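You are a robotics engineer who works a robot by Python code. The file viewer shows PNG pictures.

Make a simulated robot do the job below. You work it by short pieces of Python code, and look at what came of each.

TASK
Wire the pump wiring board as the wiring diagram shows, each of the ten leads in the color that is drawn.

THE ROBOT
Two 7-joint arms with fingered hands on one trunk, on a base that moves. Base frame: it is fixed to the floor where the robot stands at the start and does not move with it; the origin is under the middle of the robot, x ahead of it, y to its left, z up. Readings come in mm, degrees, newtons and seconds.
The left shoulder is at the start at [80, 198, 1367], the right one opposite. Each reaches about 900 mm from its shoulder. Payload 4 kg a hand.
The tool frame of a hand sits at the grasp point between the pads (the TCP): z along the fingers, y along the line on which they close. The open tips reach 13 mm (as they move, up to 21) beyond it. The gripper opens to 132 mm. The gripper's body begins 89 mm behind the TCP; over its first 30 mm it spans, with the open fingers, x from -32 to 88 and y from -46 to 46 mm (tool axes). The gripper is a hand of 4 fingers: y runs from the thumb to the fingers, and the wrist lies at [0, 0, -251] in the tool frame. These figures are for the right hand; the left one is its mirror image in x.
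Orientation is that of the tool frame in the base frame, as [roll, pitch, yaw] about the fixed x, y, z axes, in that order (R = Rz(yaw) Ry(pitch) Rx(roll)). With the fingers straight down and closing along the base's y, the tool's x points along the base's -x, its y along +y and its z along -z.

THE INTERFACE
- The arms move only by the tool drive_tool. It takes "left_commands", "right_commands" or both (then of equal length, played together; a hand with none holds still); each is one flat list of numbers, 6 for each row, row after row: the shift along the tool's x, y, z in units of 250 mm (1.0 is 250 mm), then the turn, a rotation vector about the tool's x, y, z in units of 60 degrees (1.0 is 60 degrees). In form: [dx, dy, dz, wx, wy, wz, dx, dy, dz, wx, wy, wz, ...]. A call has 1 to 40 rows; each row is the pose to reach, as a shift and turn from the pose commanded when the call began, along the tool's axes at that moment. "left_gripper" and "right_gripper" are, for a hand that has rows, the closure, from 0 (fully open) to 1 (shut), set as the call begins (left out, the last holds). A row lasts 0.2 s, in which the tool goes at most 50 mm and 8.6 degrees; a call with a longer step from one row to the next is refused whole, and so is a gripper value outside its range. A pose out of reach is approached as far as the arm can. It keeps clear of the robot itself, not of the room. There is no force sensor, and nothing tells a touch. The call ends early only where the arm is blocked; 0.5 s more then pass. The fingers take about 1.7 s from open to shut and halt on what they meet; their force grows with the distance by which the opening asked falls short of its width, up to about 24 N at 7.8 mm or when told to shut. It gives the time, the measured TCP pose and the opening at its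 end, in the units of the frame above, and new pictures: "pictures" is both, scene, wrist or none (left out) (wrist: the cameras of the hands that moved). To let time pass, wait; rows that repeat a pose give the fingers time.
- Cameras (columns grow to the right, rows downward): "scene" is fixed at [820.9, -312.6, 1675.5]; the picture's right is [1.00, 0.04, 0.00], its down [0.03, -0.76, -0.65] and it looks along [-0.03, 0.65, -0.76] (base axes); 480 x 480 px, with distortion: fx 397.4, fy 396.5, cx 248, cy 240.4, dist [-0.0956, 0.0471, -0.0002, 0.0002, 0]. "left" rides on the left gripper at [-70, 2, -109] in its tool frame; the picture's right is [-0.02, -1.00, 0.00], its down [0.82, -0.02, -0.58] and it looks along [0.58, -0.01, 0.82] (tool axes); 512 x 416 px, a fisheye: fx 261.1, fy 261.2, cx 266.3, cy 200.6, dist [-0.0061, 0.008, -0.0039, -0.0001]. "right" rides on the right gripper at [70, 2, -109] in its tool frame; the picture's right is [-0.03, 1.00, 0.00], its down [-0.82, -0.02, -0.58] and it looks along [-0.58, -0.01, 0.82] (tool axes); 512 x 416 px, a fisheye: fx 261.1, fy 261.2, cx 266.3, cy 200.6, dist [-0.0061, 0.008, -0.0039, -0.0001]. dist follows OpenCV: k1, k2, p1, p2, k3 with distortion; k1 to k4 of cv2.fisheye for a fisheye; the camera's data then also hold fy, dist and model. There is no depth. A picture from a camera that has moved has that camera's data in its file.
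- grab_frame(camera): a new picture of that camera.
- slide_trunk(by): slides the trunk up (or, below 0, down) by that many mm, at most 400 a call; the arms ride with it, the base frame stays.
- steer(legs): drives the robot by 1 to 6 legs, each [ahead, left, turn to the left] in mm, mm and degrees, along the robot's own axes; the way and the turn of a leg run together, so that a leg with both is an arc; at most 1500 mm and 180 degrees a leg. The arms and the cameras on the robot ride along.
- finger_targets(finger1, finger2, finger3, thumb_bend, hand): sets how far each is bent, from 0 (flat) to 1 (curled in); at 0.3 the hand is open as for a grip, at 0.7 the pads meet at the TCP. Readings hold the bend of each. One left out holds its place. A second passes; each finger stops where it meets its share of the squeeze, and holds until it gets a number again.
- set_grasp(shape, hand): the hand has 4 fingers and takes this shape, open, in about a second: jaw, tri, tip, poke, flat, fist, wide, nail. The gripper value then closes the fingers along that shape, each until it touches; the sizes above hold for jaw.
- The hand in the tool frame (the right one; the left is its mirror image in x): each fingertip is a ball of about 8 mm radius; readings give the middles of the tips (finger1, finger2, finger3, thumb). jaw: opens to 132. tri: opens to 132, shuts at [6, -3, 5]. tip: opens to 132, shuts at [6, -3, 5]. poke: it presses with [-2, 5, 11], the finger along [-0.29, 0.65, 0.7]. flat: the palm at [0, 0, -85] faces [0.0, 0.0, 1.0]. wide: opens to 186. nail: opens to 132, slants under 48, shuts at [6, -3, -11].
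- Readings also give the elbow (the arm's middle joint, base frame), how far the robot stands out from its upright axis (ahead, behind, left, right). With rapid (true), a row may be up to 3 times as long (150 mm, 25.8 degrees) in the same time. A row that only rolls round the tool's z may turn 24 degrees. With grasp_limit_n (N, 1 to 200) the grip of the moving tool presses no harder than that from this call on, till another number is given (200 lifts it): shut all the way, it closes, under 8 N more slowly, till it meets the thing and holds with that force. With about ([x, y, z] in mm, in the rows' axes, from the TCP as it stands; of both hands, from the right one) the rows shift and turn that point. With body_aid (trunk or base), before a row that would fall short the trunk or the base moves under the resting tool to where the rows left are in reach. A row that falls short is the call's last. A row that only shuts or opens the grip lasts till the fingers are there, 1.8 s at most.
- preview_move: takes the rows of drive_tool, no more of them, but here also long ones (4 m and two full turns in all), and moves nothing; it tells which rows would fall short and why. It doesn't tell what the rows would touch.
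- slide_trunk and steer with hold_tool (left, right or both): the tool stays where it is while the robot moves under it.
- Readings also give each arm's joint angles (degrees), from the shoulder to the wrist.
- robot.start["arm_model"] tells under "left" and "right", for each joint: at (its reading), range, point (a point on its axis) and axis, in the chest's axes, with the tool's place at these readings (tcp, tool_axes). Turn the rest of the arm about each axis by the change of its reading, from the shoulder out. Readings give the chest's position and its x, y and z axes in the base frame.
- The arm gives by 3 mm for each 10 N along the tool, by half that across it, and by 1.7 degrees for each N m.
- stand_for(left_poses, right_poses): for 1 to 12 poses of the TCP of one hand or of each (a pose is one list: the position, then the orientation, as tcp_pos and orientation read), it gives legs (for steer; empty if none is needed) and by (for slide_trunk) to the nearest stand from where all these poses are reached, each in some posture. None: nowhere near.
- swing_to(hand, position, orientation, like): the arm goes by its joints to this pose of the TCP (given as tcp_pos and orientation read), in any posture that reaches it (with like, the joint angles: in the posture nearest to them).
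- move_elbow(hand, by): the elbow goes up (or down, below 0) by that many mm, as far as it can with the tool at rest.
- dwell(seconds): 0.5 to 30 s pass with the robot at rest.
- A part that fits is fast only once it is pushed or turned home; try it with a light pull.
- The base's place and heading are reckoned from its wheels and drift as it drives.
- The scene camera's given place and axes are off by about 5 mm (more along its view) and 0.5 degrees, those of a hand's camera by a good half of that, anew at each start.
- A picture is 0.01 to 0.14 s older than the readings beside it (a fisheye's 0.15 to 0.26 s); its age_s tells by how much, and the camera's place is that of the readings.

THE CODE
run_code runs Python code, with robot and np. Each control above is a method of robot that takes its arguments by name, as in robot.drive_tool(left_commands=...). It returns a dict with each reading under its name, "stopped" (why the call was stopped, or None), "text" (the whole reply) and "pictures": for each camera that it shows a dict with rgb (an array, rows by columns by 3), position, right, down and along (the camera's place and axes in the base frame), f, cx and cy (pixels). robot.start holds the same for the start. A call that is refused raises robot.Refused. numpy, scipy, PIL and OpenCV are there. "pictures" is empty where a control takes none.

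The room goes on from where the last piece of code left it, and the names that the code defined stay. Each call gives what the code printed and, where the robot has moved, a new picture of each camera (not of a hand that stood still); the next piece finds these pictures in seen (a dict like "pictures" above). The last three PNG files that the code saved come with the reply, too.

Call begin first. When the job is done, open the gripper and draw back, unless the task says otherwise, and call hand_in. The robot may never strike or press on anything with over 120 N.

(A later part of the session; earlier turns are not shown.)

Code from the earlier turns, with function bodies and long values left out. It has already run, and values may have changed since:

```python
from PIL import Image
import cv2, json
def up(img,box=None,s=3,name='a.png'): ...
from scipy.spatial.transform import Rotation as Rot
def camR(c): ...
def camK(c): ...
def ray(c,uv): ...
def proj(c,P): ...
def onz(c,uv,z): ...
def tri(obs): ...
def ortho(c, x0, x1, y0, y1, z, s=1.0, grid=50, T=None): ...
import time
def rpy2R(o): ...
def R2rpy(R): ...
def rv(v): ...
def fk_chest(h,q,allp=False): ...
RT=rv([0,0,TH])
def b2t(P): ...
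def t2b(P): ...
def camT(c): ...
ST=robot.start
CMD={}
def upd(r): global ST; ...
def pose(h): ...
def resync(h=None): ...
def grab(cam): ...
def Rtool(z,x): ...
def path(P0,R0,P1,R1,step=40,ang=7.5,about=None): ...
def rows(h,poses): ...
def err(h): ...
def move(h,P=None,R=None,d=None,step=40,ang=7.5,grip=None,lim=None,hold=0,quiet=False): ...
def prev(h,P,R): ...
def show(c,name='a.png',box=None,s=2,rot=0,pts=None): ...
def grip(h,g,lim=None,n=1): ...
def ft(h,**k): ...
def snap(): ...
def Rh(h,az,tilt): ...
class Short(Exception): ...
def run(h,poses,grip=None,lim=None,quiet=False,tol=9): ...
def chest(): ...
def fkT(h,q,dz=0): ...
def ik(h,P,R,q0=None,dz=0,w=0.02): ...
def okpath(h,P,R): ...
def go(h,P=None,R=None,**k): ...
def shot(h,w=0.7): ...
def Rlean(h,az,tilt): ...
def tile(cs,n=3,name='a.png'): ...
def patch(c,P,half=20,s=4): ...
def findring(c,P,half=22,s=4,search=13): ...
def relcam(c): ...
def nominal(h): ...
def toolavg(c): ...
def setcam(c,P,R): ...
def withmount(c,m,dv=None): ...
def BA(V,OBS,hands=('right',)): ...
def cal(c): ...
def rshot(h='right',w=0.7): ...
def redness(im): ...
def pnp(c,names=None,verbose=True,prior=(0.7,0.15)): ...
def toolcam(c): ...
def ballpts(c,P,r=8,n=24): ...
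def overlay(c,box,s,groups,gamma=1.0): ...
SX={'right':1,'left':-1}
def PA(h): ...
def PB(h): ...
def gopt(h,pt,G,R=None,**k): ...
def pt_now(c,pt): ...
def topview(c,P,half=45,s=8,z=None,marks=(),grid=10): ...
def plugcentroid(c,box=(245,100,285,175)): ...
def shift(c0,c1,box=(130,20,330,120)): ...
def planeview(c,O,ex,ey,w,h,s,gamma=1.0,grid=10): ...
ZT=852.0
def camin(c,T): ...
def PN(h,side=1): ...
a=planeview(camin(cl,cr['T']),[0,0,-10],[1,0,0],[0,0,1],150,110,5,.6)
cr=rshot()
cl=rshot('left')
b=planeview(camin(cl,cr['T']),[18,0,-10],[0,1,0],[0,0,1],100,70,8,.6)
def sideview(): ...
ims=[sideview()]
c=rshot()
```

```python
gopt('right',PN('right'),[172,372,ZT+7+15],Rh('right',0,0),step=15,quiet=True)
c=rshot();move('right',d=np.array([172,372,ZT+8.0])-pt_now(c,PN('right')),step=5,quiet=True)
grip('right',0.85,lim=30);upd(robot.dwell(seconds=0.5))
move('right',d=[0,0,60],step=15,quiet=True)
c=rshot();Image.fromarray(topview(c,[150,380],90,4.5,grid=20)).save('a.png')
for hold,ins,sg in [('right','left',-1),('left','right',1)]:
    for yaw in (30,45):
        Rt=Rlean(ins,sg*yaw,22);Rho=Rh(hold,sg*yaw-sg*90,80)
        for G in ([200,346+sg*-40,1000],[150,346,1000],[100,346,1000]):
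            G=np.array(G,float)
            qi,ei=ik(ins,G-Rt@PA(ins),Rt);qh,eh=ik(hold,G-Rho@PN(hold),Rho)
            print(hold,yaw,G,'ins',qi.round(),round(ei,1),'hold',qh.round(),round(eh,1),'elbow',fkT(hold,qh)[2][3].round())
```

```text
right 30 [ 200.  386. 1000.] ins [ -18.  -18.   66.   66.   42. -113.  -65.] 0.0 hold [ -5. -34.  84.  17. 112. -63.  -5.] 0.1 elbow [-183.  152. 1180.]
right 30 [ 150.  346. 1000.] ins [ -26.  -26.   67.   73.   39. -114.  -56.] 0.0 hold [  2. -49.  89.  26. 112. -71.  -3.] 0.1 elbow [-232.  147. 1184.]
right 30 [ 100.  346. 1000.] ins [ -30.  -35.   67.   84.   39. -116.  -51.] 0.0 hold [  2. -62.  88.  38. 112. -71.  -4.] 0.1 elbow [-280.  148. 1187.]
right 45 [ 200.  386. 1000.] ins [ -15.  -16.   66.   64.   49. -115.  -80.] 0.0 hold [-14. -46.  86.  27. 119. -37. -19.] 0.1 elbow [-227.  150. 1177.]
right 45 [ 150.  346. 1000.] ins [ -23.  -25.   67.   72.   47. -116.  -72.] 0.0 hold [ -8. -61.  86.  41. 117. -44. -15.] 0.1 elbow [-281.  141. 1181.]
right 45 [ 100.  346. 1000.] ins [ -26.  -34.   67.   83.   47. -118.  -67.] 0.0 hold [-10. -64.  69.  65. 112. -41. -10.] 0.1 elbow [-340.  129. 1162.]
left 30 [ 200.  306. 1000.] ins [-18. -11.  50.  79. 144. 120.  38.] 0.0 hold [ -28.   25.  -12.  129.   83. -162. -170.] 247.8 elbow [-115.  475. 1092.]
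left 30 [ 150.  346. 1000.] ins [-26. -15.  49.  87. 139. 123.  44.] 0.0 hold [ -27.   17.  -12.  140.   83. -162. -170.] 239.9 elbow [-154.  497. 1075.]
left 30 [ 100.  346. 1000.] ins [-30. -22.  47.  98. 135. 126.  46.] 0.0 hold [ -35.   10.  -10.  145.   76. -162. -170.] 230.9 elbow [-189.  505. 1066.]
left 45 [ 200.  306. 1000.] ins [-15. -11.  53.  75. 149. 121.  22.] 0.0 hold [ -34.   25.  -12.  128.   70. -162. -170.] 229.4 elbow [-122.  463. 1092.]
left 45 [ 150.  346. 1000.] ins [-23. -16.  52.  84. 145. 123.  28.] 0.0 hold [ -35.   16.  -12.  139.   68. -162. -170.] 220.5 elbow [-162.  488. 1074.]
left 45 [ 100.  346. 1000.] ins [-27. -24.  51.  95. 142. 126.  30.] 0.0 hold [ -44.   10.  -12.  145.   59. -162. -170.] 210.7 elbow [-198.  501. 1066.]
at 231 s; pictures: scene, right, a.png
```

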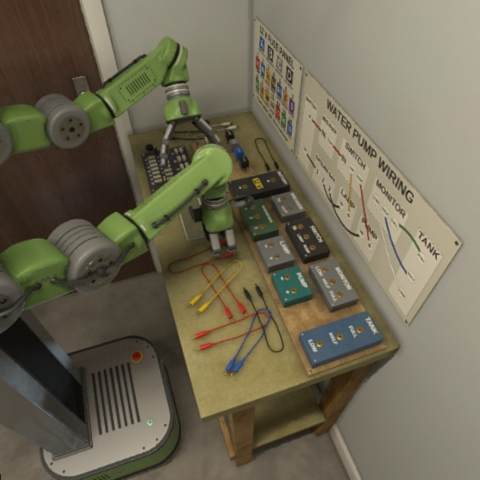

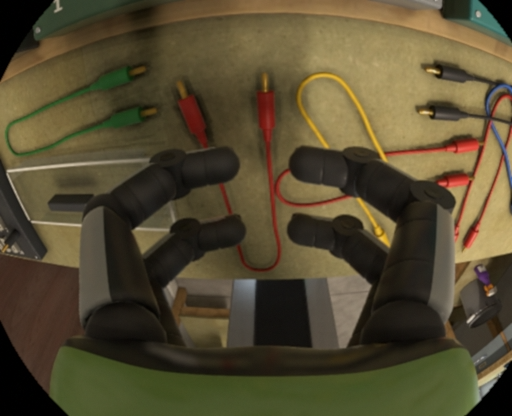

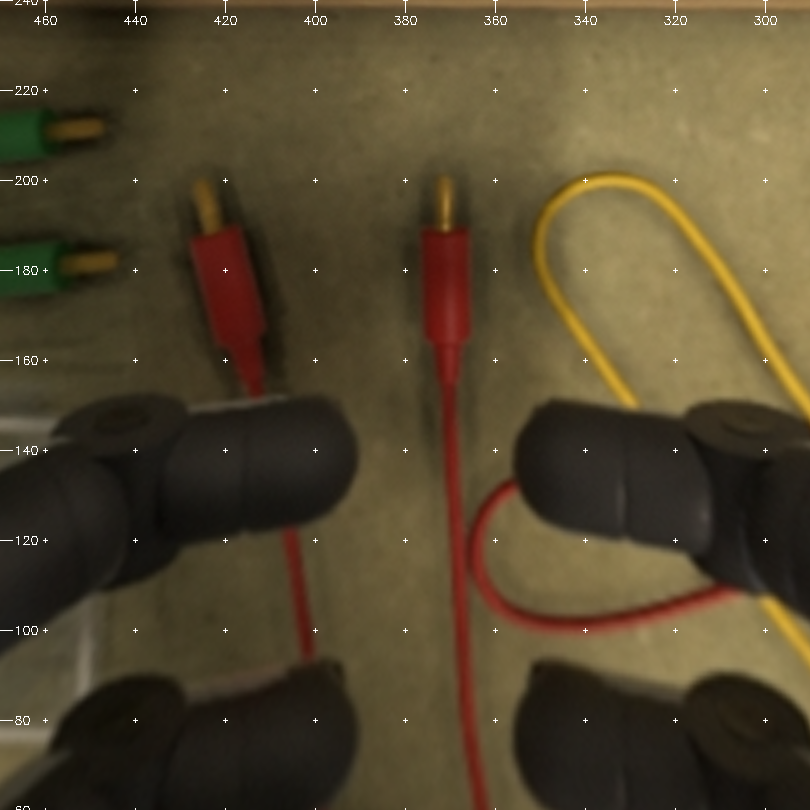

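```python
go('left',[100,680,1060],Rlean('left',-20,15),quiet=True)
go('right',[100,250,1080],Rh('right',-60,20),quiet=True)
def swing(h,P,R,like=None):
    kw=dict(hand=h,position=[float(v) for v in t2b(P)],orientation=[float(v) for v in R2rpy(RT@R)])
    if like is not None: kw['like']=[float(v) for v in like]
    upd(robot.swing_to(**kw));resync();print(h,pose(h)[0],ST[h+'_joint angles'])
Pn=np.array([120,230,1080.]);Rn=Rlean('right',0,25)
q,e=ik('right',Pn,Rn,[-10,-10,60,70,60,-120,-20]);print(q,e,ST['right_joint angles'])
swing('right',Pn,Rn,q)
```

```text
[ -17.93  -35.32   64.51  102.18   43.86 -137.03  -24.06] 0.008510832879178993 [-30.2, -37.7, 94.8, 60.9, 90.0, 156.7, -77.6]
right [ 119.14  228.94 1079.3 ] [-17.7, -44.7, 81.1, 93.9, 42.7, -135.1, -25.5]
at 243 s; pictures: scene, right, left
```

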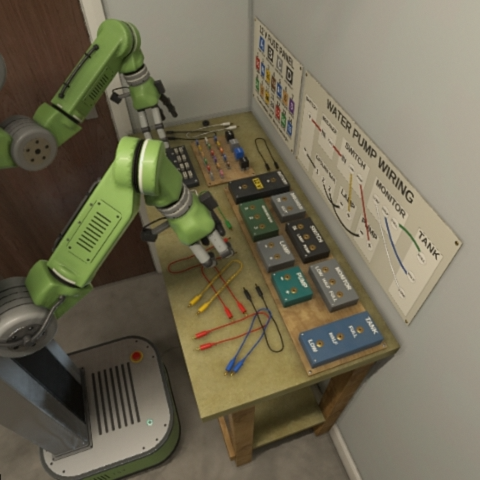

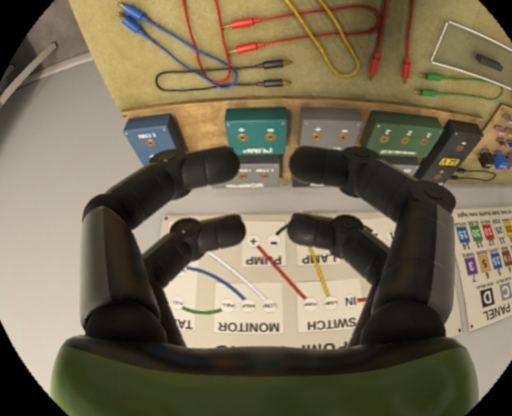

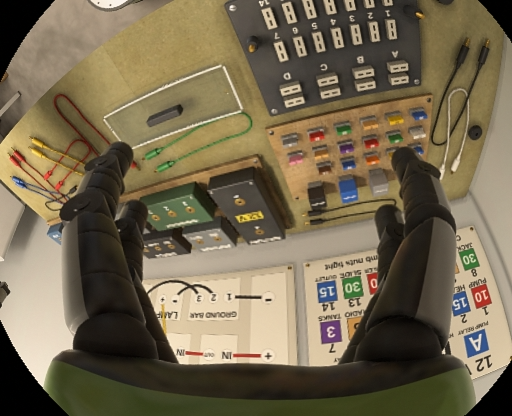

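```python
def azv(a): return np.array([np.cos(np.radians(a)),np.sin(np.radians(a)),0])
DOWN=np.array([0,0,-1.]);OTHER={'left':'right','right':'left'}
def Rzc(h,z,c): return Rtool(z,np.array(c)*SX[h])
def sd(x): return np.sin(np.radians(x))
def cd(x): return np.cos(np.radians(x))
THETA=22.;TAU=10.
def hogeom(ins,L=30,phi=25,theta=THETA,tau=TAU):
    sg=SX[ins];w=azv(sg*L);hd=azv(sg*(L+90))
    a=DOWN*cd(phi)+hd*sd(phi);p=-hd*cd(phi)+DOWN*sd(phi)
    Rt=Rzc(ins,a*cd(theta)+w*sd(theta),a*sd(theta)-w*cd(theta))
    Ro=Rzc(OTHER[ins],a*sd(tau)+p*cd(tau),-a*cd(tau)+p*sd(tau))
    return a,w,p,Rt,Ro
def ptpath(h,pt,wps,step=35,ang=7.):
    P0,R0=CMD[h];G0=P0+R0@pt;out=[]
    for G,R in wps:
        G=G0 if G is None else np.array(G,float);R=R0 if R is None else R
        w=np.degrees(np.linalg.norm(Rot.from_matrix(R0.T@R).as_rotvec()))
        L=np.linalg.norm(G-G0)+np.radians(w)*np.linalg.norm(pt)
        n=max(1,int(np.ceil(max(L/step,w/ang))))
        wv=Rot.from_matrix(R0.T@R).as_rotvec()
        for k in range(1,n+1):
            Rk=R0@rv(wv*k/n);out.append((G0+(G-G0)*k/n-Rk@pt,Rk))
        G0,R0=G,R
    return out
def check(h,ps):
    r=robot.preview_move(**{h+'_commands':rows(h,ps[:40] if len(ps)<=40 else [ps[int(i)] for i in np.linspace(0,len(ps)-1,40)])})
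    good=r['text'].startswith('every row is in reach')
    if not good: print('PREVIEW',h,len(ps),r['text'].split('\n')[0][:400])
    return good
def via(h,pt,wps,step=35,ang=7.,sync=True,chk=True,quiet=True,**k):
    if sync: resync(h)
    ps=ptpath(h,np.array(pt,float),wps,step,ang)
    if chk and not check(h,ps): raise Short()
    return run(h,ps,quiet=quiet,**k)
def PJ(h): return np.array([18.*SX[h],0,3.5])
def PH(h): return np.array([18.*SX[h],0,-8.5])
a,w,p,Rt,Ro=hogeom('left')
G=np.array([200,400,1000.])
upd(robot.set_grasp(shape='jaw',hand='left'));grip('left',0.80)
via('right',PH('right'),[([150,350,1020],Rh('right',180,-10)),(None,Rh('right',120,-10)),(None,Rh('right',60,0)),(G,Ro)],quiet=False)
via('left',PJ('left'),[(G-a*90,Rt)],quiet=False)
resync('left');print(check('left',ptpath('left',PJ('left'),[(G-a*12,Rt)],8)))
```

```text
right at [198.74 397.93 981.2 ] err [0.42 0.84 0.82] [-0.03 -0.25  0.07] gap 19.2 q [-11.9, -28.8, 60.7, 70.7, 63.9, -77.6, 58.9]
left at [ 234.6   430.36 1093.7 ] err [0.15 1.45 3.08] [-0.02 -0.05  0.01] gap 25.6 q [2.3, -4.4, 80.7, 43.3, 87.6, -139.3, -49.7]
True
at 256 s; pictures: scene, right, left
```

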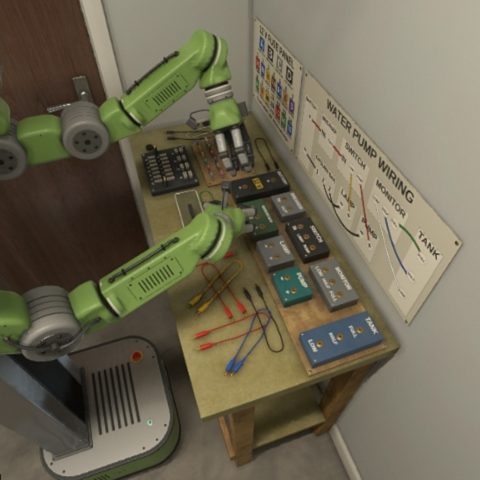

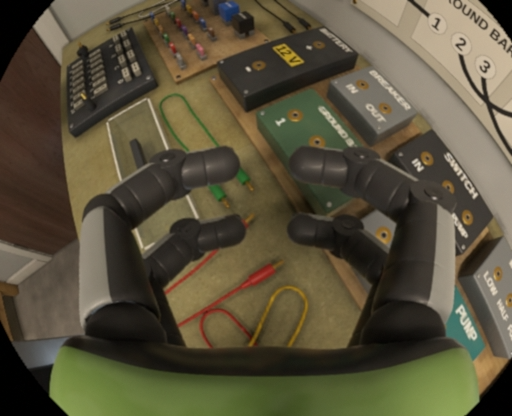

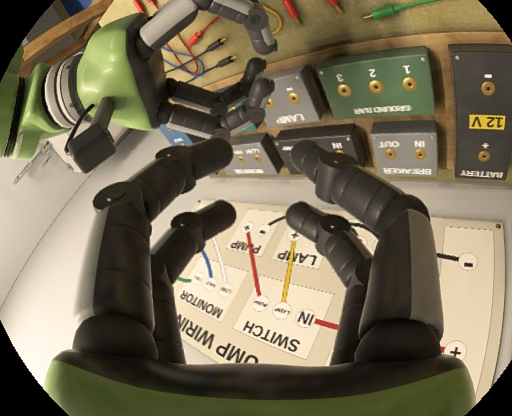

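```python
grip('right',0.96)
ims=[]
for dd in (40,22,12):
    via('left',PJ('left'),[(G-a*dd,Rt)],step=8,quiet=False)
    cl=rshot('left');cr=rshot('right');ims+=[cl,cr]
    print(pt_now(cl,PJ('left'))-pt_now(cr,PH('right')),-a*dd,ST['left_fingertips'])
tile([ims[0],ims[2],ims[1],ims[3]],2)
```

```text
left at [ 223.89  410.52 1043.7 ] err [ 0.01 -0.08 -1.6 ] [-0.41 -0.01  0.07] gap 25.6 q [0.0, -9.1, 74.6, 50.0, 81.2, -131.3, -55.7]
[ 7.38 13.63 33.91] [ 8.45 14.64 36.25] [[-18.2, 21.0, 5.7], [18.7, 20.5, 6.0], [18.0, -20.9, 5.9], [-17.8, -20.3, 5.0]]
left at [ 218.11  403.69 1026.  ] err [-1.97 -0.33 -2.99] [-0.02 -0.05  0.11] gap 25.6 q [-1.1, -10.8, 72.9, 52.2, 78.6, -128.7, -57.4]
[ 2.39  7.52 16.82] [ 4.65  8.05 19.94] [[-18.2, 21.0, 5.7], [18.7, 20.5, 6.0], [18.0, -20.9, 5.9], [-17.8, -20.3, 5.0]]
left at [ 217.52  400.91 1020.9 ] err [-0.44  0.55  0.97] [ 0.05  0.14 -0.49] gap 25.6 q [-1.5, -10.8, 72.1, 52.4, 78.1, -128.0, -58.3]
[ 0.65  4.25 11.27] [ 2.54  4.39 10.88] [[-18.2, 21.0, 5.7], [18.7, 20.5, 6.0], [18.0, -20.9, 5.9], [-17.8, -20.3, 5.0]]
at 265 s; pictures: scene, right, left, a.png
```

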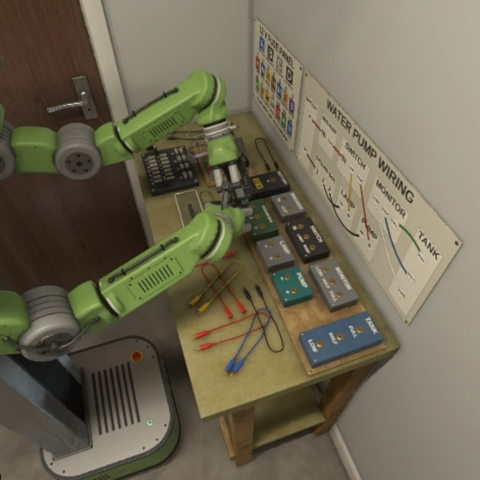

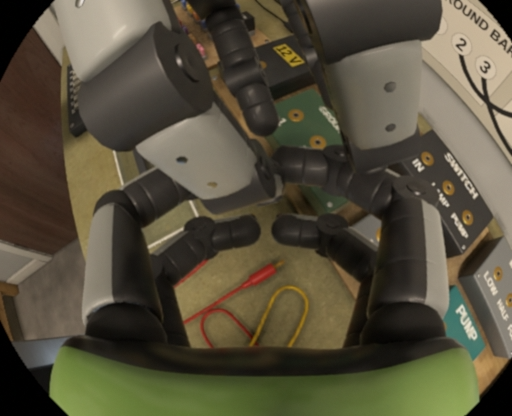

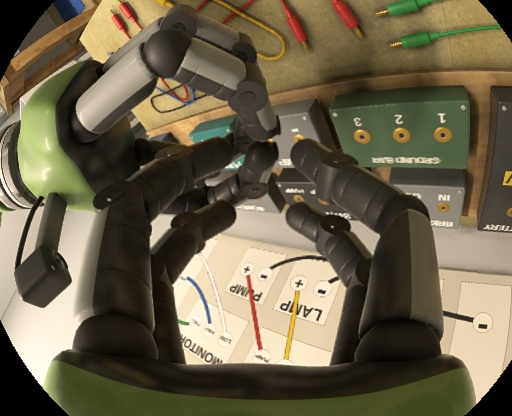

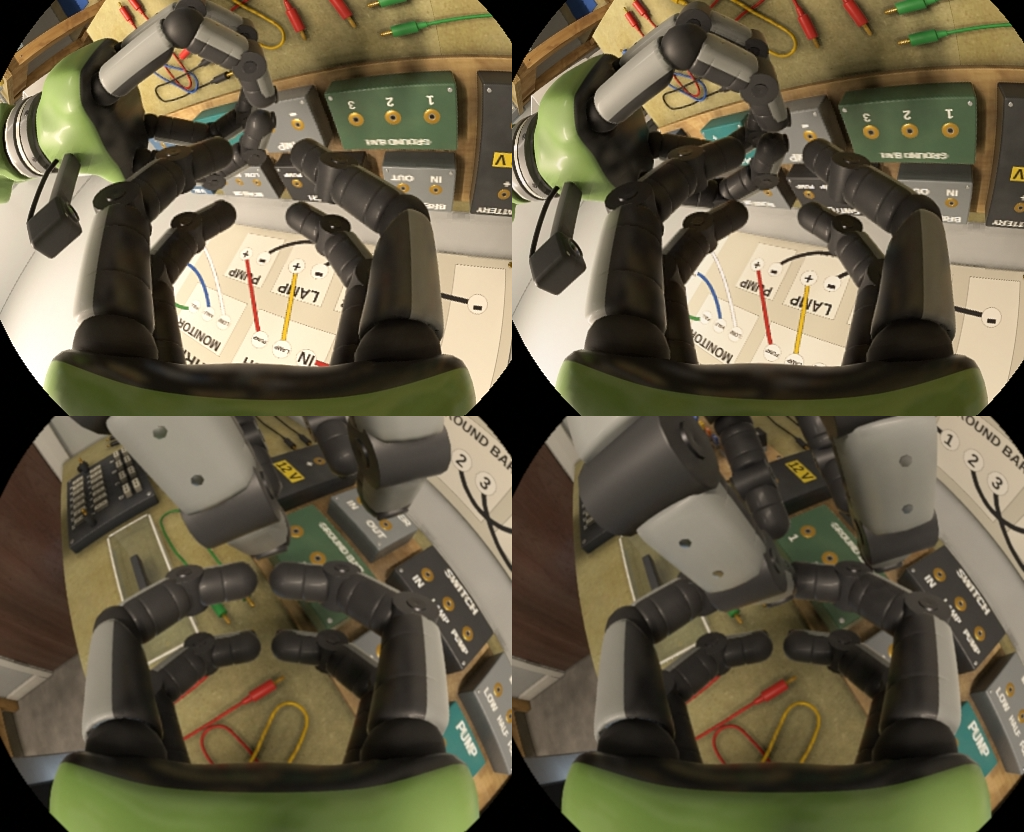

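```python
from scipy.optimize import minimize
via('left',PJ('left'),[(G-a*90,Rt),([150,560,1080],Rt)])
PR,PL,PINL=5.5,24.,12.
def circ(C,a,r,n=16):
    e1=np.cross(a,[0.3,0.2,1] if abs(a[2])<.9 else [1,0,0]);e1/=np.linalg.norm(e1);e2=np.cross(a,e1);t=np.linspace(0,2*np.pi,n,endpoint=False)
    return C+r*(np.cos(t)[:,None]*e1+np.sin(t)[:,None]*e2)
def plugparts(F,a):
    "F: middle of the body's front face; a: toward the pin"
    return [np.r_[circ(F,a,PR),circ(F-a*PL,a,PR)],np.r_[circ(F-a*PL,a,3.1),circ(F-a*(PL+10),a,2.3)],np.r_[circ(F,a,1.9),circ(F+a*(PINL-1.5),a,1.9),[F+a*PINL]]]
def hulls(c,F,a,box,s):
    return [cv2.convexHull((((proj(c,q)-box[:2]+.5)*s-.5)*16).astype(np.int32)) for q in plugparts(F,a)]
def crop(c,box,s):
    box=np.array(box,int);H,W=c['rgb'].shape[:2];pad=200
    im=np.pad(c['rgb'],((pad,pad),(pad,pad),(0,0)))[box[1]+pad:box[3]+pad,box[0]+pad:box[2]+pad]
    return cv2.resize(im,None,fx=s,fy=s,interpolation=cv2.INTER_CUBIC)
def drawplug(c,F,a,half=55,s=5,gamma=.7,extra=()):
    uv=proj(c,F-a*8);box=np.r_[uv-half,uv+half].round().astype(int);box[2:]=box[:2]+2*half
    im=(255*(crop(c,box,s)/255.)**gamma).astype(np.uint8)
    for hl in hulls(c,F,a,box,s): cv2.polylines(im,[hl],True,(0,255,255),1,cv2.LINE_AA,4)
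    for e in extra: cv2.drawMarker(im,tuple(((proj(c,e)-box[:2]+.5)*s).astype(int).tolist()),(255,0,255),cv2.MARKER_CROSS,13,1)
    return im
def fgmap(im,col):
    f=cv2.GaussianBlur(im.astype(np.float32),(0,0),1.0)+4;S=f.sum(-1);r,g,b=[f[...,i]/S for i in range(3)]
    v={'red':r-g,'yellow':r-b*1.5,'green':g-r,'blue':b-r,'black':b-(r+g)/2,'white':b-(r+g)/2}[col]
    return v
def fitplug(c,F0,az0,col,free=True,s=3):
    F0=np.r_[F0[:2],ZT+PR];uv=proj(c,F0-azv(az0)*10);half=int(36*261/np.linalg.norm(F0-c['position']))+12
    box=np.r_[uv-half,uv+half].round().astype(int);im=crop(c,box,s);v=fgmap(im,col)
    K=np.ones((15,15),np.uint8)
    def masks(x):
        hs=hulls(c,F0+[x[0],x[1],0],azv(az0+x[2]),box,s);M=np.zeros(v.shape,np.uint8)
        for hl in hs[:2]: cv2.fillConvexPoly(M,hl,255,cv2.LINE_AA,4)
        Pn=np.zeros(v.shape,np.uint8);cv2.fillConvexPoly(Pn,hs[2],255,cv2.LINE_AA,4)
        return M,Pn
    def cost(x):
        M,Pn=masks(x);D=(cv2.dilate(M,K)>0)&(cv2.dilate(Pn,np.ones((3,3),np.uint8))==0)
        m=M[D].astype(float);return -np.corrcoef(m,v[D])[0,1] if m.std()>0 else 1
    e=azv(az0+90)[:2];d=azv(az0)[:2]
    cands=[np.r_[e*i+d*j,k] for i in ((-8,-4,0,4,8) if free else (0,)) for j in ((-6,0,6) if free else (0,)) for k in ((-14,0,14) if free else (0,))]
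    x=min(cands,key=cost)
    for st in (2.,.7):
        r=minimize(cost,x,method='Nelder-Mead',options=dict(initial_simplex=np.r_[[x],x+np.diag([st,st,3*st])],xatol=.05,fatol=1e-4,maxfev=150));x=r.x
    return F0+[x[0],x[1],0],az0+x[2],-r.fun
via('right',PH('right'),[([180,380,1000],Rh('right',60,0)),(None,Rh('right',120,-10)),([182,371,930],Rh('right',180,-TAU))])
grip('right',0.845,lim=30)
via('right',PH('right'),[([182,371,ZT+35],None)],step=15)
c=rshot();F,az,sc=fitplug(c,np.array([189,371]),0,'red');print(F,az,sc,pt_now(c,PH('right')))
Image.fromarray(drawplug(c,F,azv(az))).save('a.png')
```

```text
[188.7 371.2 857.5] 1.139272142140726 0.8739741547741136 [182.07 370.97 886.16]
at 275 s; pictures: scene, right, left, a.png
```

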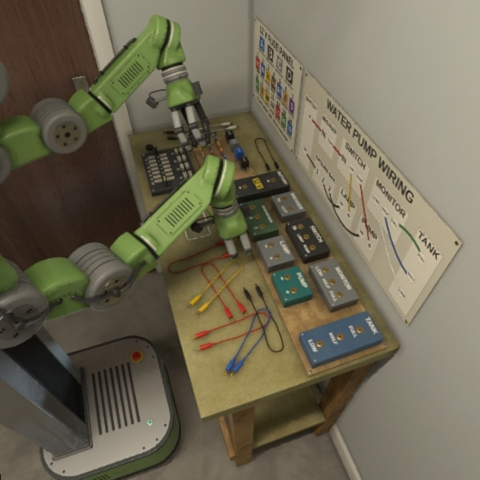

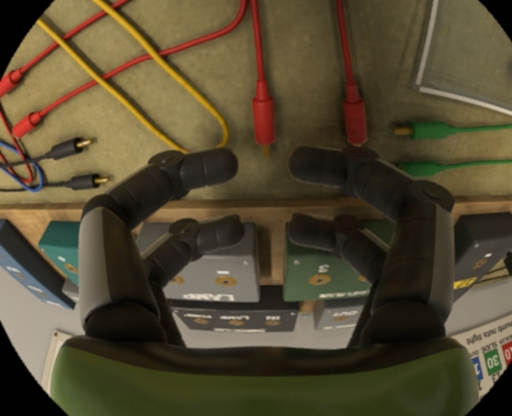

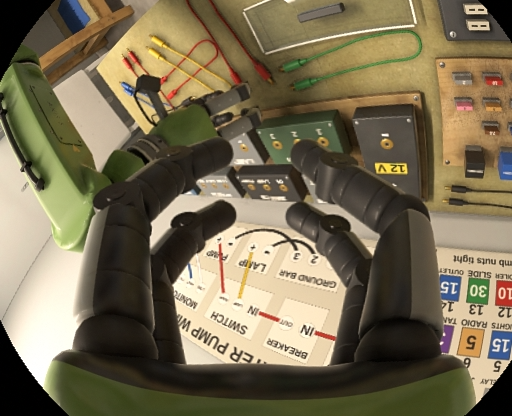

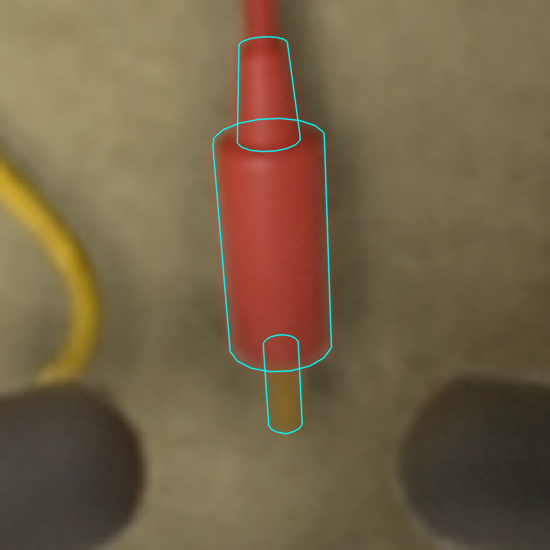

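```python
def rel(h,pt,d,R=None,step=6,ang=5,**k):
    "shift the tool point by d from the commanded pose"
    P0,R0=CMD[h];return run(h,ptpath(h,pt,[(P0+R0@pt+np.array(d,float),R)],step,ang),quiet=True,**k)
def rcorr(h,c,Rwant):
    return Rwant@c['T'][1].T@CMD[h][1]
def inhand(c,col,s0=7.,hold=True):
    "plug in the holder's pinch, in the tool frame"
    h=c['hand'];tc=toolcam(c);a=np.array([-cd(TAU)*SX[h],0,sd(TAU)]);return tc,PH(h)+a*s0,a
def nailpick(h,F,az,c,back=7.,tau=TAU,zt=5.0,lim=5,lift=35):
    pt=PH(h);G=F-azv(az)*back;G[2]=ZT+zt;R=Rlean(h,az,tau)
    rel(h,pt,G+[0,0,9]-pt_now(c,pt),rcorr(h,c,R),step=10)
    c=rshot(h,.5);e1=G+[0,0,9]-pt_now(c,pt)
    rel(h,pt,G-[0,0,.9]-pt_now(c,pt),step=3)
    c1=rshot(h,.5);print('above',e1,'down',pt_now(c1,pt)-G)
    grip(h,1.0,lim=lim);grip(h,1.0);t0=ST[h+'_fingertips']
    rel(h,pt,[0,0,lift],step=7);c2=rshot(h,.5);t=ST[h+'_fingertips']
    print('span',round(t0[0][1]-t0[3][1],1),'->',round(t[0][1]-t[3][1],1))
    return c1,c2
c1,c2=nailpick('right',F,az,c)
tc,Ft,at=inhand(c2,'red')
tile([drawplug(c1,F,azv(az)),drawplug(tc,Ft,at)])
```

```text
above [-0.67  0.84 -0.85] down [-0.93  0.04  0.73]
span 21.4 -> 20.0
at 283 s; pictures: scene, right, a.png
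```

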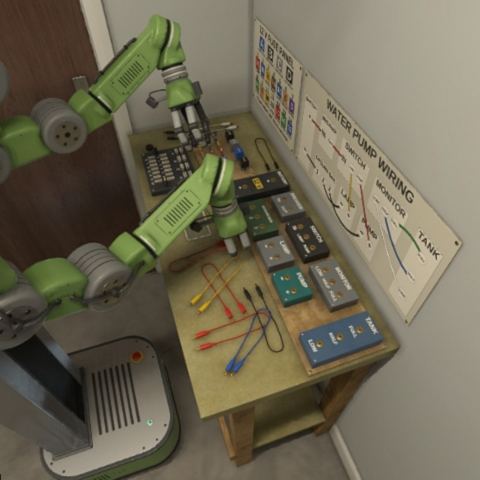

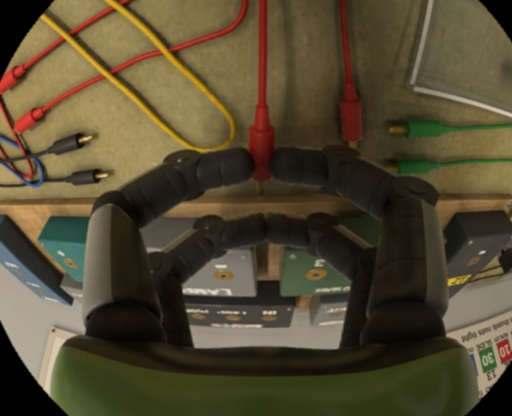

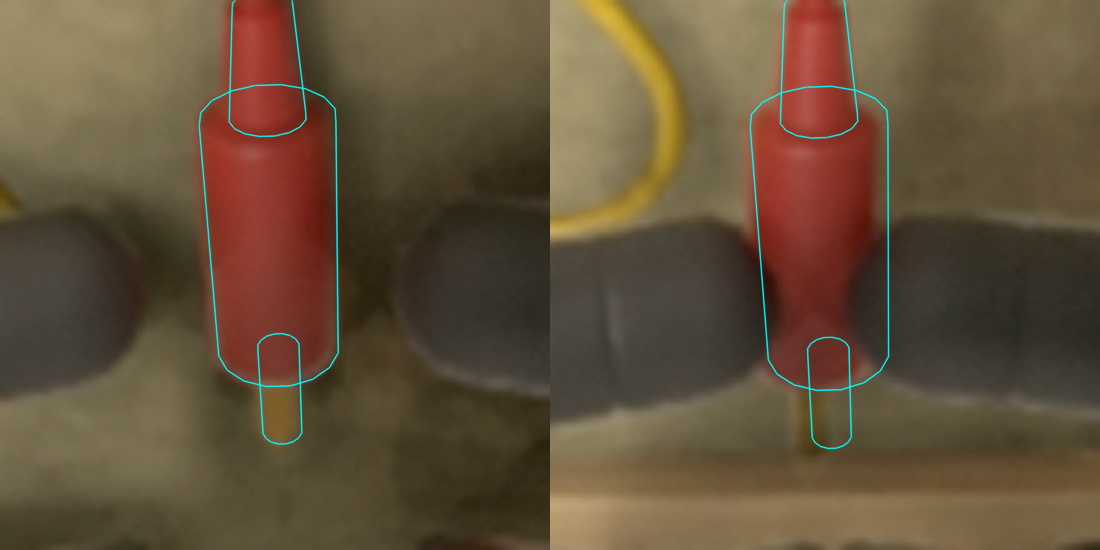

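```python
G=np.array([170,380,1010.])
via('right',PH('right'),[([175,375,960],None),([170,380,1000],Rh('right',120,-10)),(G,Rh('right',60,0)),(G,Ro)],step=20,ang=6)
via('left',PJ('left'),[(G-a*100+[-30,60,0],Rt)])
cl=rshot('left');cr=rshot('right')
P,R=cr['T'];Fw,aw=P+R@Ft,R@at
tile([drawplug(cl,Fw,aw),drawplug(cr,Fw,aw)])
```

```text
at 293 s; pictures: scene, right, left, a.png
```

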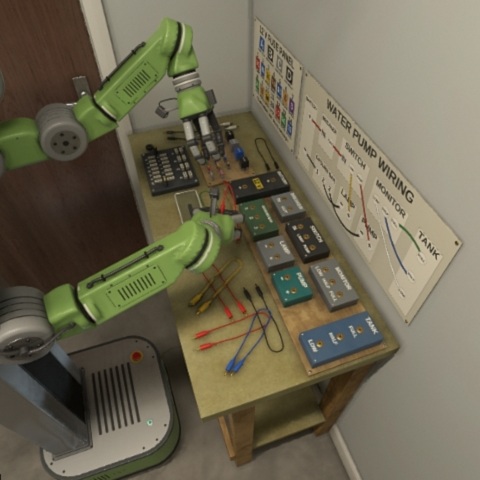

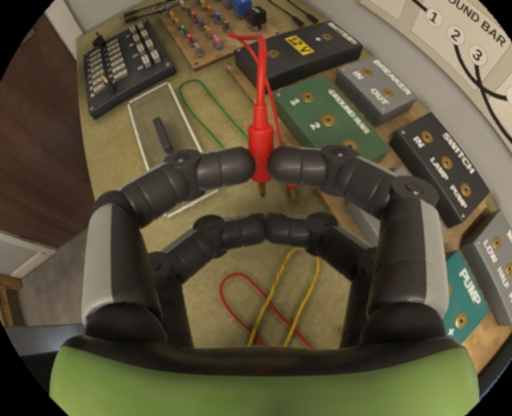

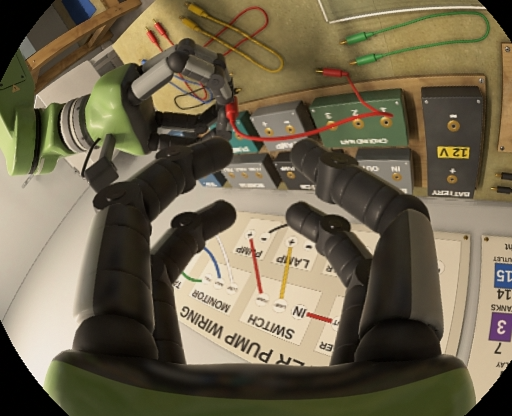

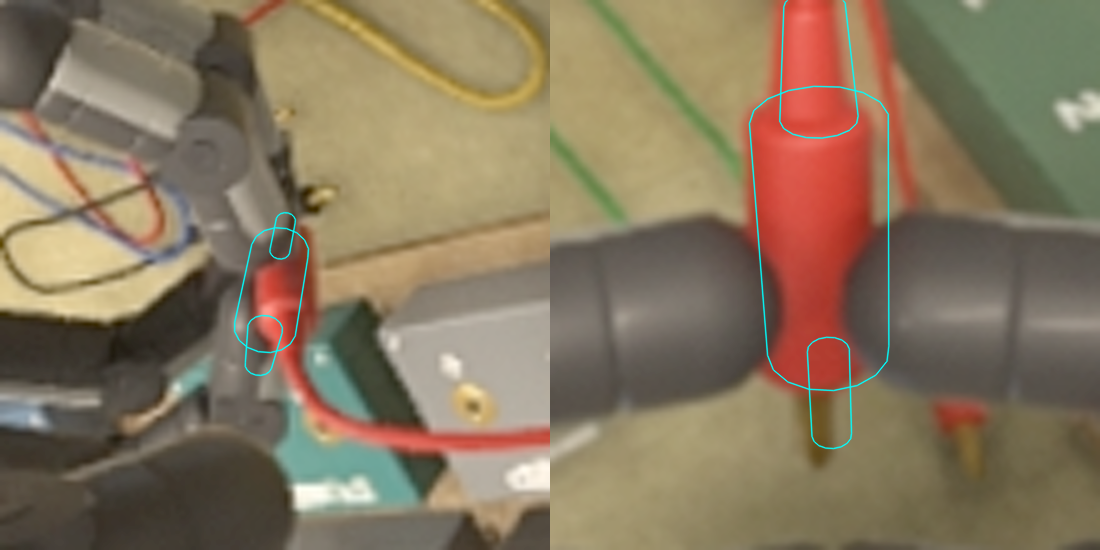

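```python
def rshot(h='right',w=0.7):
    c=shot(h,w);c['tavg']=toolavg(c);c=cal(c)
    c['tips']={k:np.array(ST[k+'_fingertips']) for k in SX};c['shape']={k:ST[k+'_shape'] for k in SX};return c
def fingerballs(h,T,tips,shape):
    out=[]
    for t in tips:
        x=18*np.sign(t[0]);sg=np.sign(t[1]);y=abs(t[1])
        ch=[(y-1,-11.5,8),(y+23,-19,9),(y*.8+45,-50,11),(30,-85,14)] if shape=='nail' else [(y-1,3.5,8),(y+19,-11.5,9),(y*.5+39,-45,11),(30,-85,14)]
        ch=np.array(ch,float)
        for i in range(3):
            for f in np.linspace(0,1,9):
                q=ch[i]*(1-f)+ch[i+1]*f;out.append(np.r_[T[0]+T[1]@[x,sg*q[0],q[1]],q[2]])
    return np.array(out)
def occl(c,balls,Pref,box,s,shape):
    M=np.zeros(shape,np.uint8);D=np.linalg.norm(Pref-c['position'])
    for b in balls:
        d=np.linalg.norm(b[:3]-c['position'])
        if d<D+6 and d>20:
            uv=(proj(c,b[:3])-box[:2]+.5)*s
            if np.abs(uv).max()<3000: cv2.circle(M,(int(uv[0]),int(uv[1])),int((b[3]+.7)/d*261*s*1.03),255,-1)
    return M>0
def fit3d(cs,balls,F0,a0,col,prior=(2.,2.,3.,12.,12.),s=3,pin=True,starts=None):
    e1=np.cross(a0,[1,0.1,0.2]);e1/=np.linalg.norm(e1);e2=np.cross(a0,e1);data=[]
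    for c in cs:
        uv=proj(c,F0-a0*10);half=int(36*261/np.linalg.norm(F0-c['position']))+6;box=np.r_[uv-half,uv+half].round().astype(int)
        im=crop(c,box,s);v=fgmap(im,col);v=np.clip(v,*CLIP[col])
        data.append((c,box,v,~occl(c,balls,F0-a0*10,box,s,v.shape)))
    K=np.ones((13,13),np.uint8)
    def un(x):
        a=a0+np.tan(np.radians(x[3]))*e1+np.tan(np.radians(x[4]))*e2;a/=np.linalg.norm(a)
        return F0-a0*10+x[0]*e1+x[1]*e2+x[2]*a0+a*10,a
    def cost(x,each=False):
        F,a=un(x);t=[]
        for c,box,v,ok in data:
            hs=hulls(c,F,a,box,s);M=np.zeros(v.shape,np.uint8)
            for hl in hs[:2]: cv2.fillConvexPoly(M,hl,255,cv2.LINE_AA,4)
            Pn=np.zeros(v.shape,np.uint8);cv2.fillConvexPoly(Pn,hs[2],255,cv2.LINE_AA,4)
            q=np.r_[circ(F-a*(PL+10),a,2.2),circ(F-a*(PL+16),a,3)]
            cv2.fillConvexPoly(Pn,cv2.convexHull((((proj(c,q)-box[:2]+.5)*s-.5)*16).astype(np.int32)),255,cv2.LINE_AA,4)
            D=(cv2.dilate(M,K)>0)&ok&((Pn==0)|(M>128));m=M[D].astype(float)
            t.append(np.corrcoef(m,v[D])[0,1] if len(m)>50 and m.std()>0 and v[D].std()>0 else 0)
        return t if each else -sum(t)+0.004*np.sum((x/np.array(prior))**2)
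    rng=np.random.default_rng(0);cands=[np.zeros(5)]+[rng.normal(size=5)*np.array(prior)*.8 for _ in range(120)]
    x=min(cands,key=cost)
    for st in (1.5,.8,.4):
        r=minimize(cost,x,method='Nelder-Mead',options=dict(initial_simplex=np.r_[[x],x+np.diag([st,st,st,4*st,4*st])],xatol=.05,fatol=1e-4,maxfev=250));x=r.x
    return (*un(x),np.round(cost(x,True),2))
CLIP={'red':(.12,.36),'yellow':(.12,.42),'green':(.02,.22),'blue':(0,.25),'black':(-.14,-.02),'white':(-.14,-.04)}
def allballs(cl,cr): return np.r_[fingerballs('left',cl['T'],cr['tips']['left'],cr['shape']['left']),fingerballs('right',cr['T'],cr['tips']['right'],cr['shape']['right'])]
cl=rshot('left');cr=rshot('right');cl=pnp(cl);cr=pnp(cr)
t0=time.time();Ff,af,sc=fit3d([cl,cr],allballs(cl,cr),Fw+p*1.5,aw,'red');print(time.time()-t0)
P,R=cr['T'];print(sc,R.T@(Ff-P),R.T@af,Ft,at)
tile([drawplug(cl,Ff,af),drawplug(cr,Ff,af)])
```

```text
pnp: few []
pnp: few []
1.8529717922210693
[0.94 0.93] [ 9.69 -1.14 -6.69] [-1.   -0.01  0.03] [11.11  0.   -7.28] [-0.98  0.    0.17]
at 295 s; pictures: scene, a.png
```

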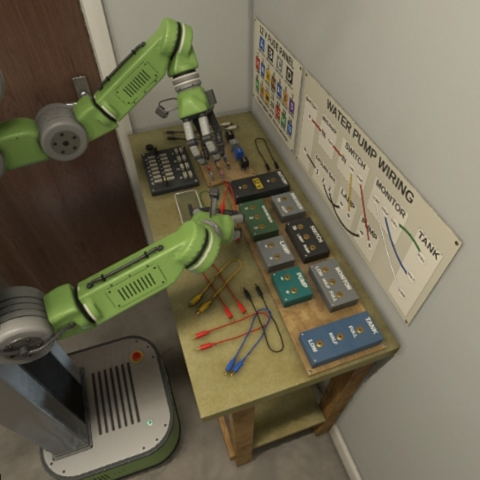

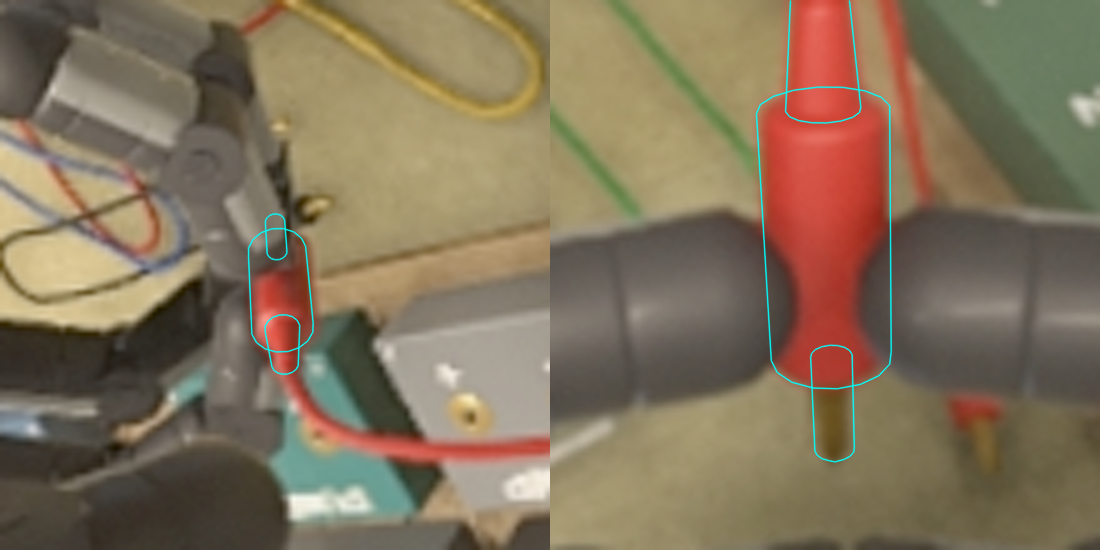

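```python
PR,PL=5.35,23.8
def takerR(ins,af,Rh_,theta=THETA):
    w_=Rh_[:,1]*np.sign(Rh_[:,1]@CMD[ins][1][:,2]);w_=w_-af*(w_@af);w_/=np.linalg.norm(w_)
    return Rzc(ins,af*cd(theta)+w_*sd(theta),af*sd(theta)-w_*cd(theta))
def both(Fh,ah,col,hold,prior=(1.5,1.5,2,6,6),w=.6):
    "Fh,ah: plug in the frame of the hand that holds it"
    cl=rshot('left',w);cr=rshot('right',.5);cs={'left':cl,'right':cr};P,R=cs[hold]['T']
    F_,a_,sc=fit3d([cl,cr],allballs(cl,cr),P+R@Fh,R@ah,col,prior)
    return cs,F_,a_,sc,R.T@(F_-P),R.T@a_
GB=18.5
ins,hold='left','right'
Fh,ah=R.T@(Ff-P),R.T@af
Rt2=takerR(ins,af,cr['T'][1]);Gt=Ff-af*GB
via(ins,PJ(ins),[(Gt-Rt2[:,2]*90,Rt2),(Gt-Rt2[:,2]*25,Rt2)],step=15)
cs,Ff,af,sc,Fh,ah=both(Fh,ah,'red',hold)
def intool(c,F_,a_): return c['T'][1].T@(F_-c['T'][0]),c['T'][1].T@a_
print(sc,Fh,ah,'in taker',intool(cs[ins],Ff-af*GB,af))
tile([drawplug(cs['left'],Ff,af),drawplug(cs['right'],Ff,af)])
```

```text
[0.89 0.62] [ 9.17 -1.45 -5.91] [-1.   -0.03  0.02] in taker (array([-21.43,  -1.49,  29.47]), array([-0.39,  0.01,  0.92]))
at 298 s; pictures: scene, left, a.png
```

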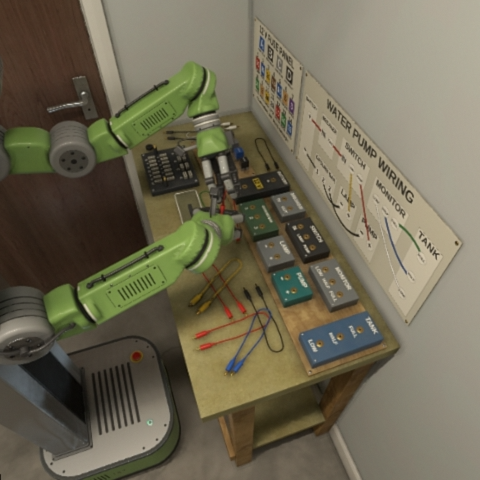

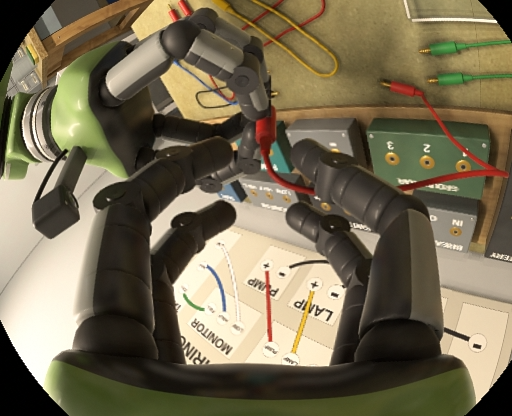

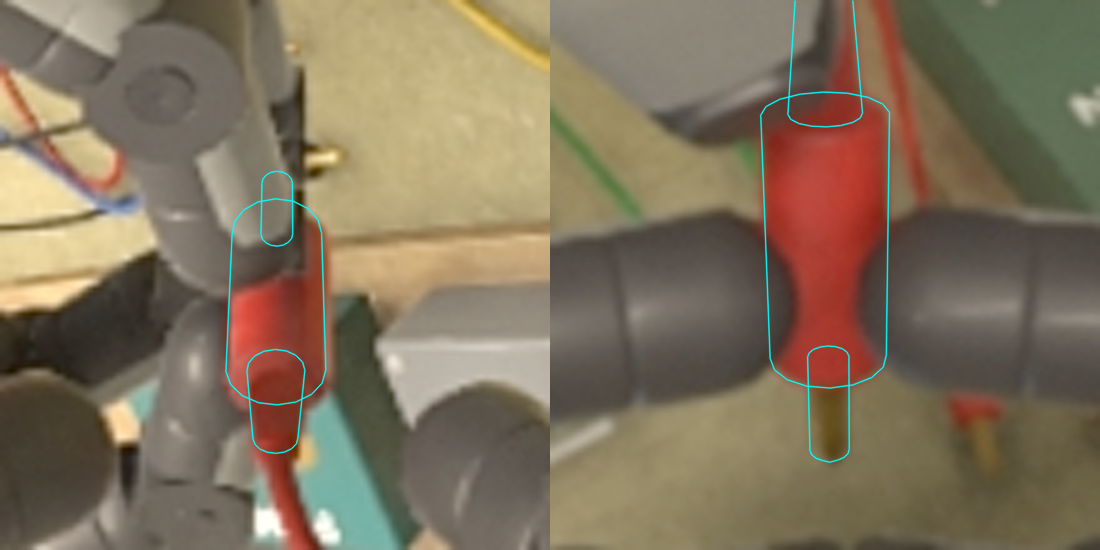

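```python
Gt=Ff-af*GB
rel(ins,PJ(ins),Gt-Rt2[:,2]*10-pt_now(cs[ins],PJ(ins)),step=6)
rel(ins,PJ(ins),Rt2[:,2]*10,step=4)
cs,Ff,af,sc,Fh2,ah2=both(Fh,ah,'red',hold,(1,1,1,4,4))
print(sc,Fh2,ah2,'in taker',intool(cs[ins],Ff-af*GB,af))
tile([drawplug(cs['left'],Ff,af,extra=[pt_now(cs[ins],PJ(ins))]),drawplug(cs['right'],Ff,af,extra=[pt_now(cs[ins],PJ(ins))])])
```

```text
[0.94 0.88] [ 9.91 -1.77 -6.48] [-1.   -0.03  0.02] in taker (array([-16.16,   0.99,   3.9 ]), array([-0.4 ,  0.  ,  0.92]))
at 301 s; pictures: scene, left, a.png
```

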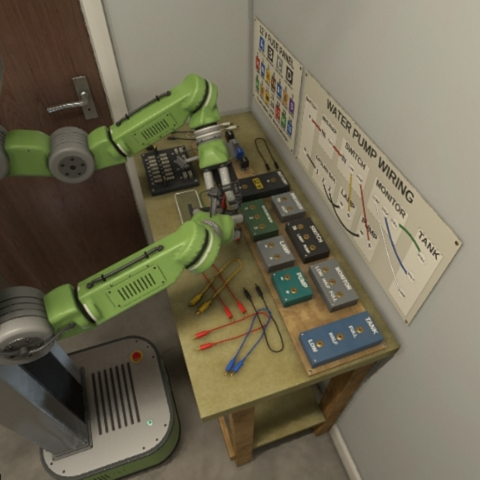

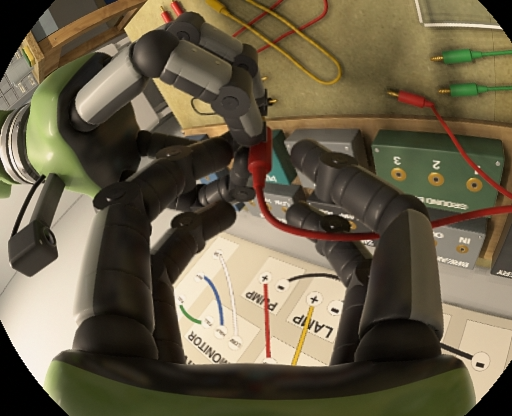

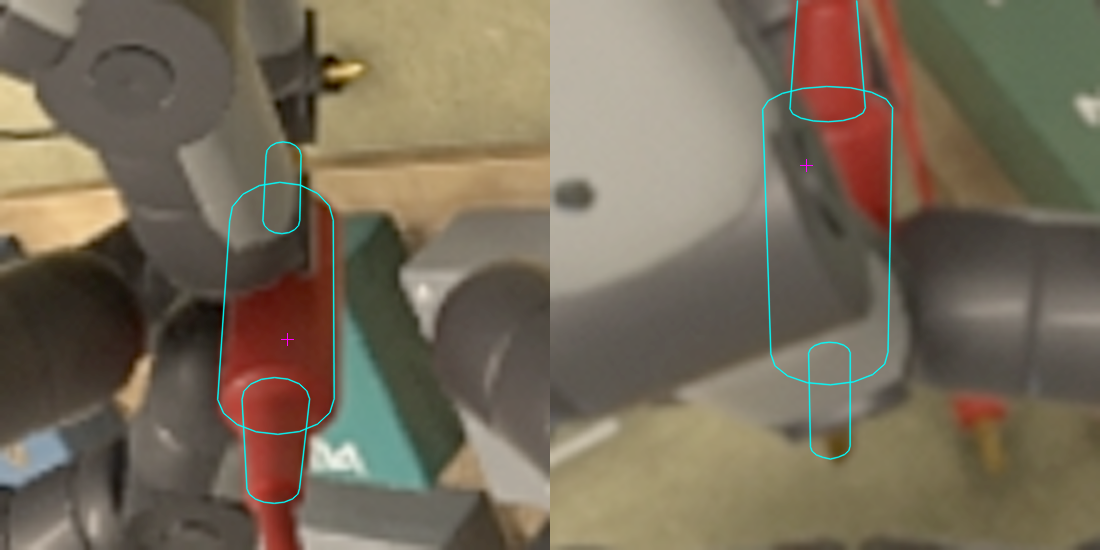

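```python
def fingerguide(cs,ins):
    P,R=cs[ins]['T'];tips=cs[ins]['tips'][ins];g=[]
    for t in tips:
        x=18*np.sign(t[0]);sg=np.sign(t[1]);y=abs(t[1])
        for (yy,zz) in [(y,13),(y+6,10),(y+19+5,-11.5+6),(y*.5+39+11,-45)]:
            g.append([P+R@[x+dx,sg*yy,zz] for dx in (-9,-4.5,0,4.5,9)])
    return g
Image.fromarray(overlay(cs['right'],(130,20,400,240),4,fingerguide(cs,'left'),.7)).save('a.png')
```

```text
at 301 s; pictures: a.png
```

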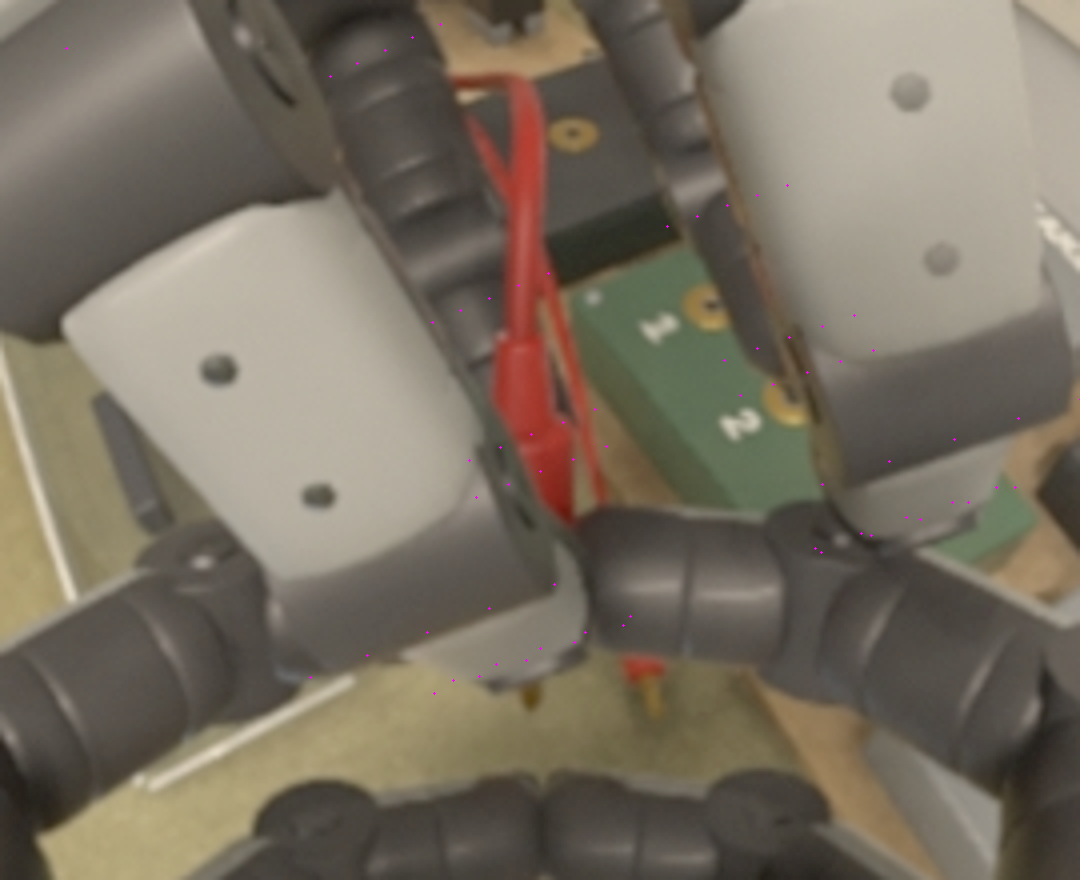

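```python
Ft2,at2=intool(cs[ins],Ff,af)
e=(Ff-af*GB)-pt_now(cs[ins],PJ(ins));print(e)
rel(ins,PJ(ins),e)
Ft2=PJ(ins)+at2*GB
grip(ins,1.0,lim=8);grip(ins,1.0);upd(robot.dwell(seconds=.6))
print(ST[ins+'_fingertips']);c_a=rshot(ins)
grip(hold,0.80);
rel(hold,PH(hold),-CMD[hold][1][:,2]*45+af*12,step=10)
cs,Ff,af,sc,Fi,ai=both(Ft2,at2,'red',ins)
print(sc,Fi,ai,Ft2,at2,ST[ins+'_fingertips'])
tile([drawplug(toolcam(c_a),Ft2,at2),drawplug(cs['left'],Ff,af),drawplug(cs['right'],Ff,af)])
```

```text
[ 1.29 -1.49  0.8 ]
[[-18.2, 12.2, 5.3], [18.1, 5.9, 4.1], [18.7, -6.2, 4.5], [-18.7, -10.1, 5.0]]
[0.93 0.66] [-23.8   -0.37  20.35] [-0.41 -0.03  0.91] [-25.35   0.06  20.48] [-0.4   0.    0.92] [[-17.3, 11.7, 5.0], [18.1, 5.9, 4.1], [18.7, -6.2, 4.5], [-18.4, -10.8, 5.1]]
at 309 s; pictures: scene, right, left, a.png
```

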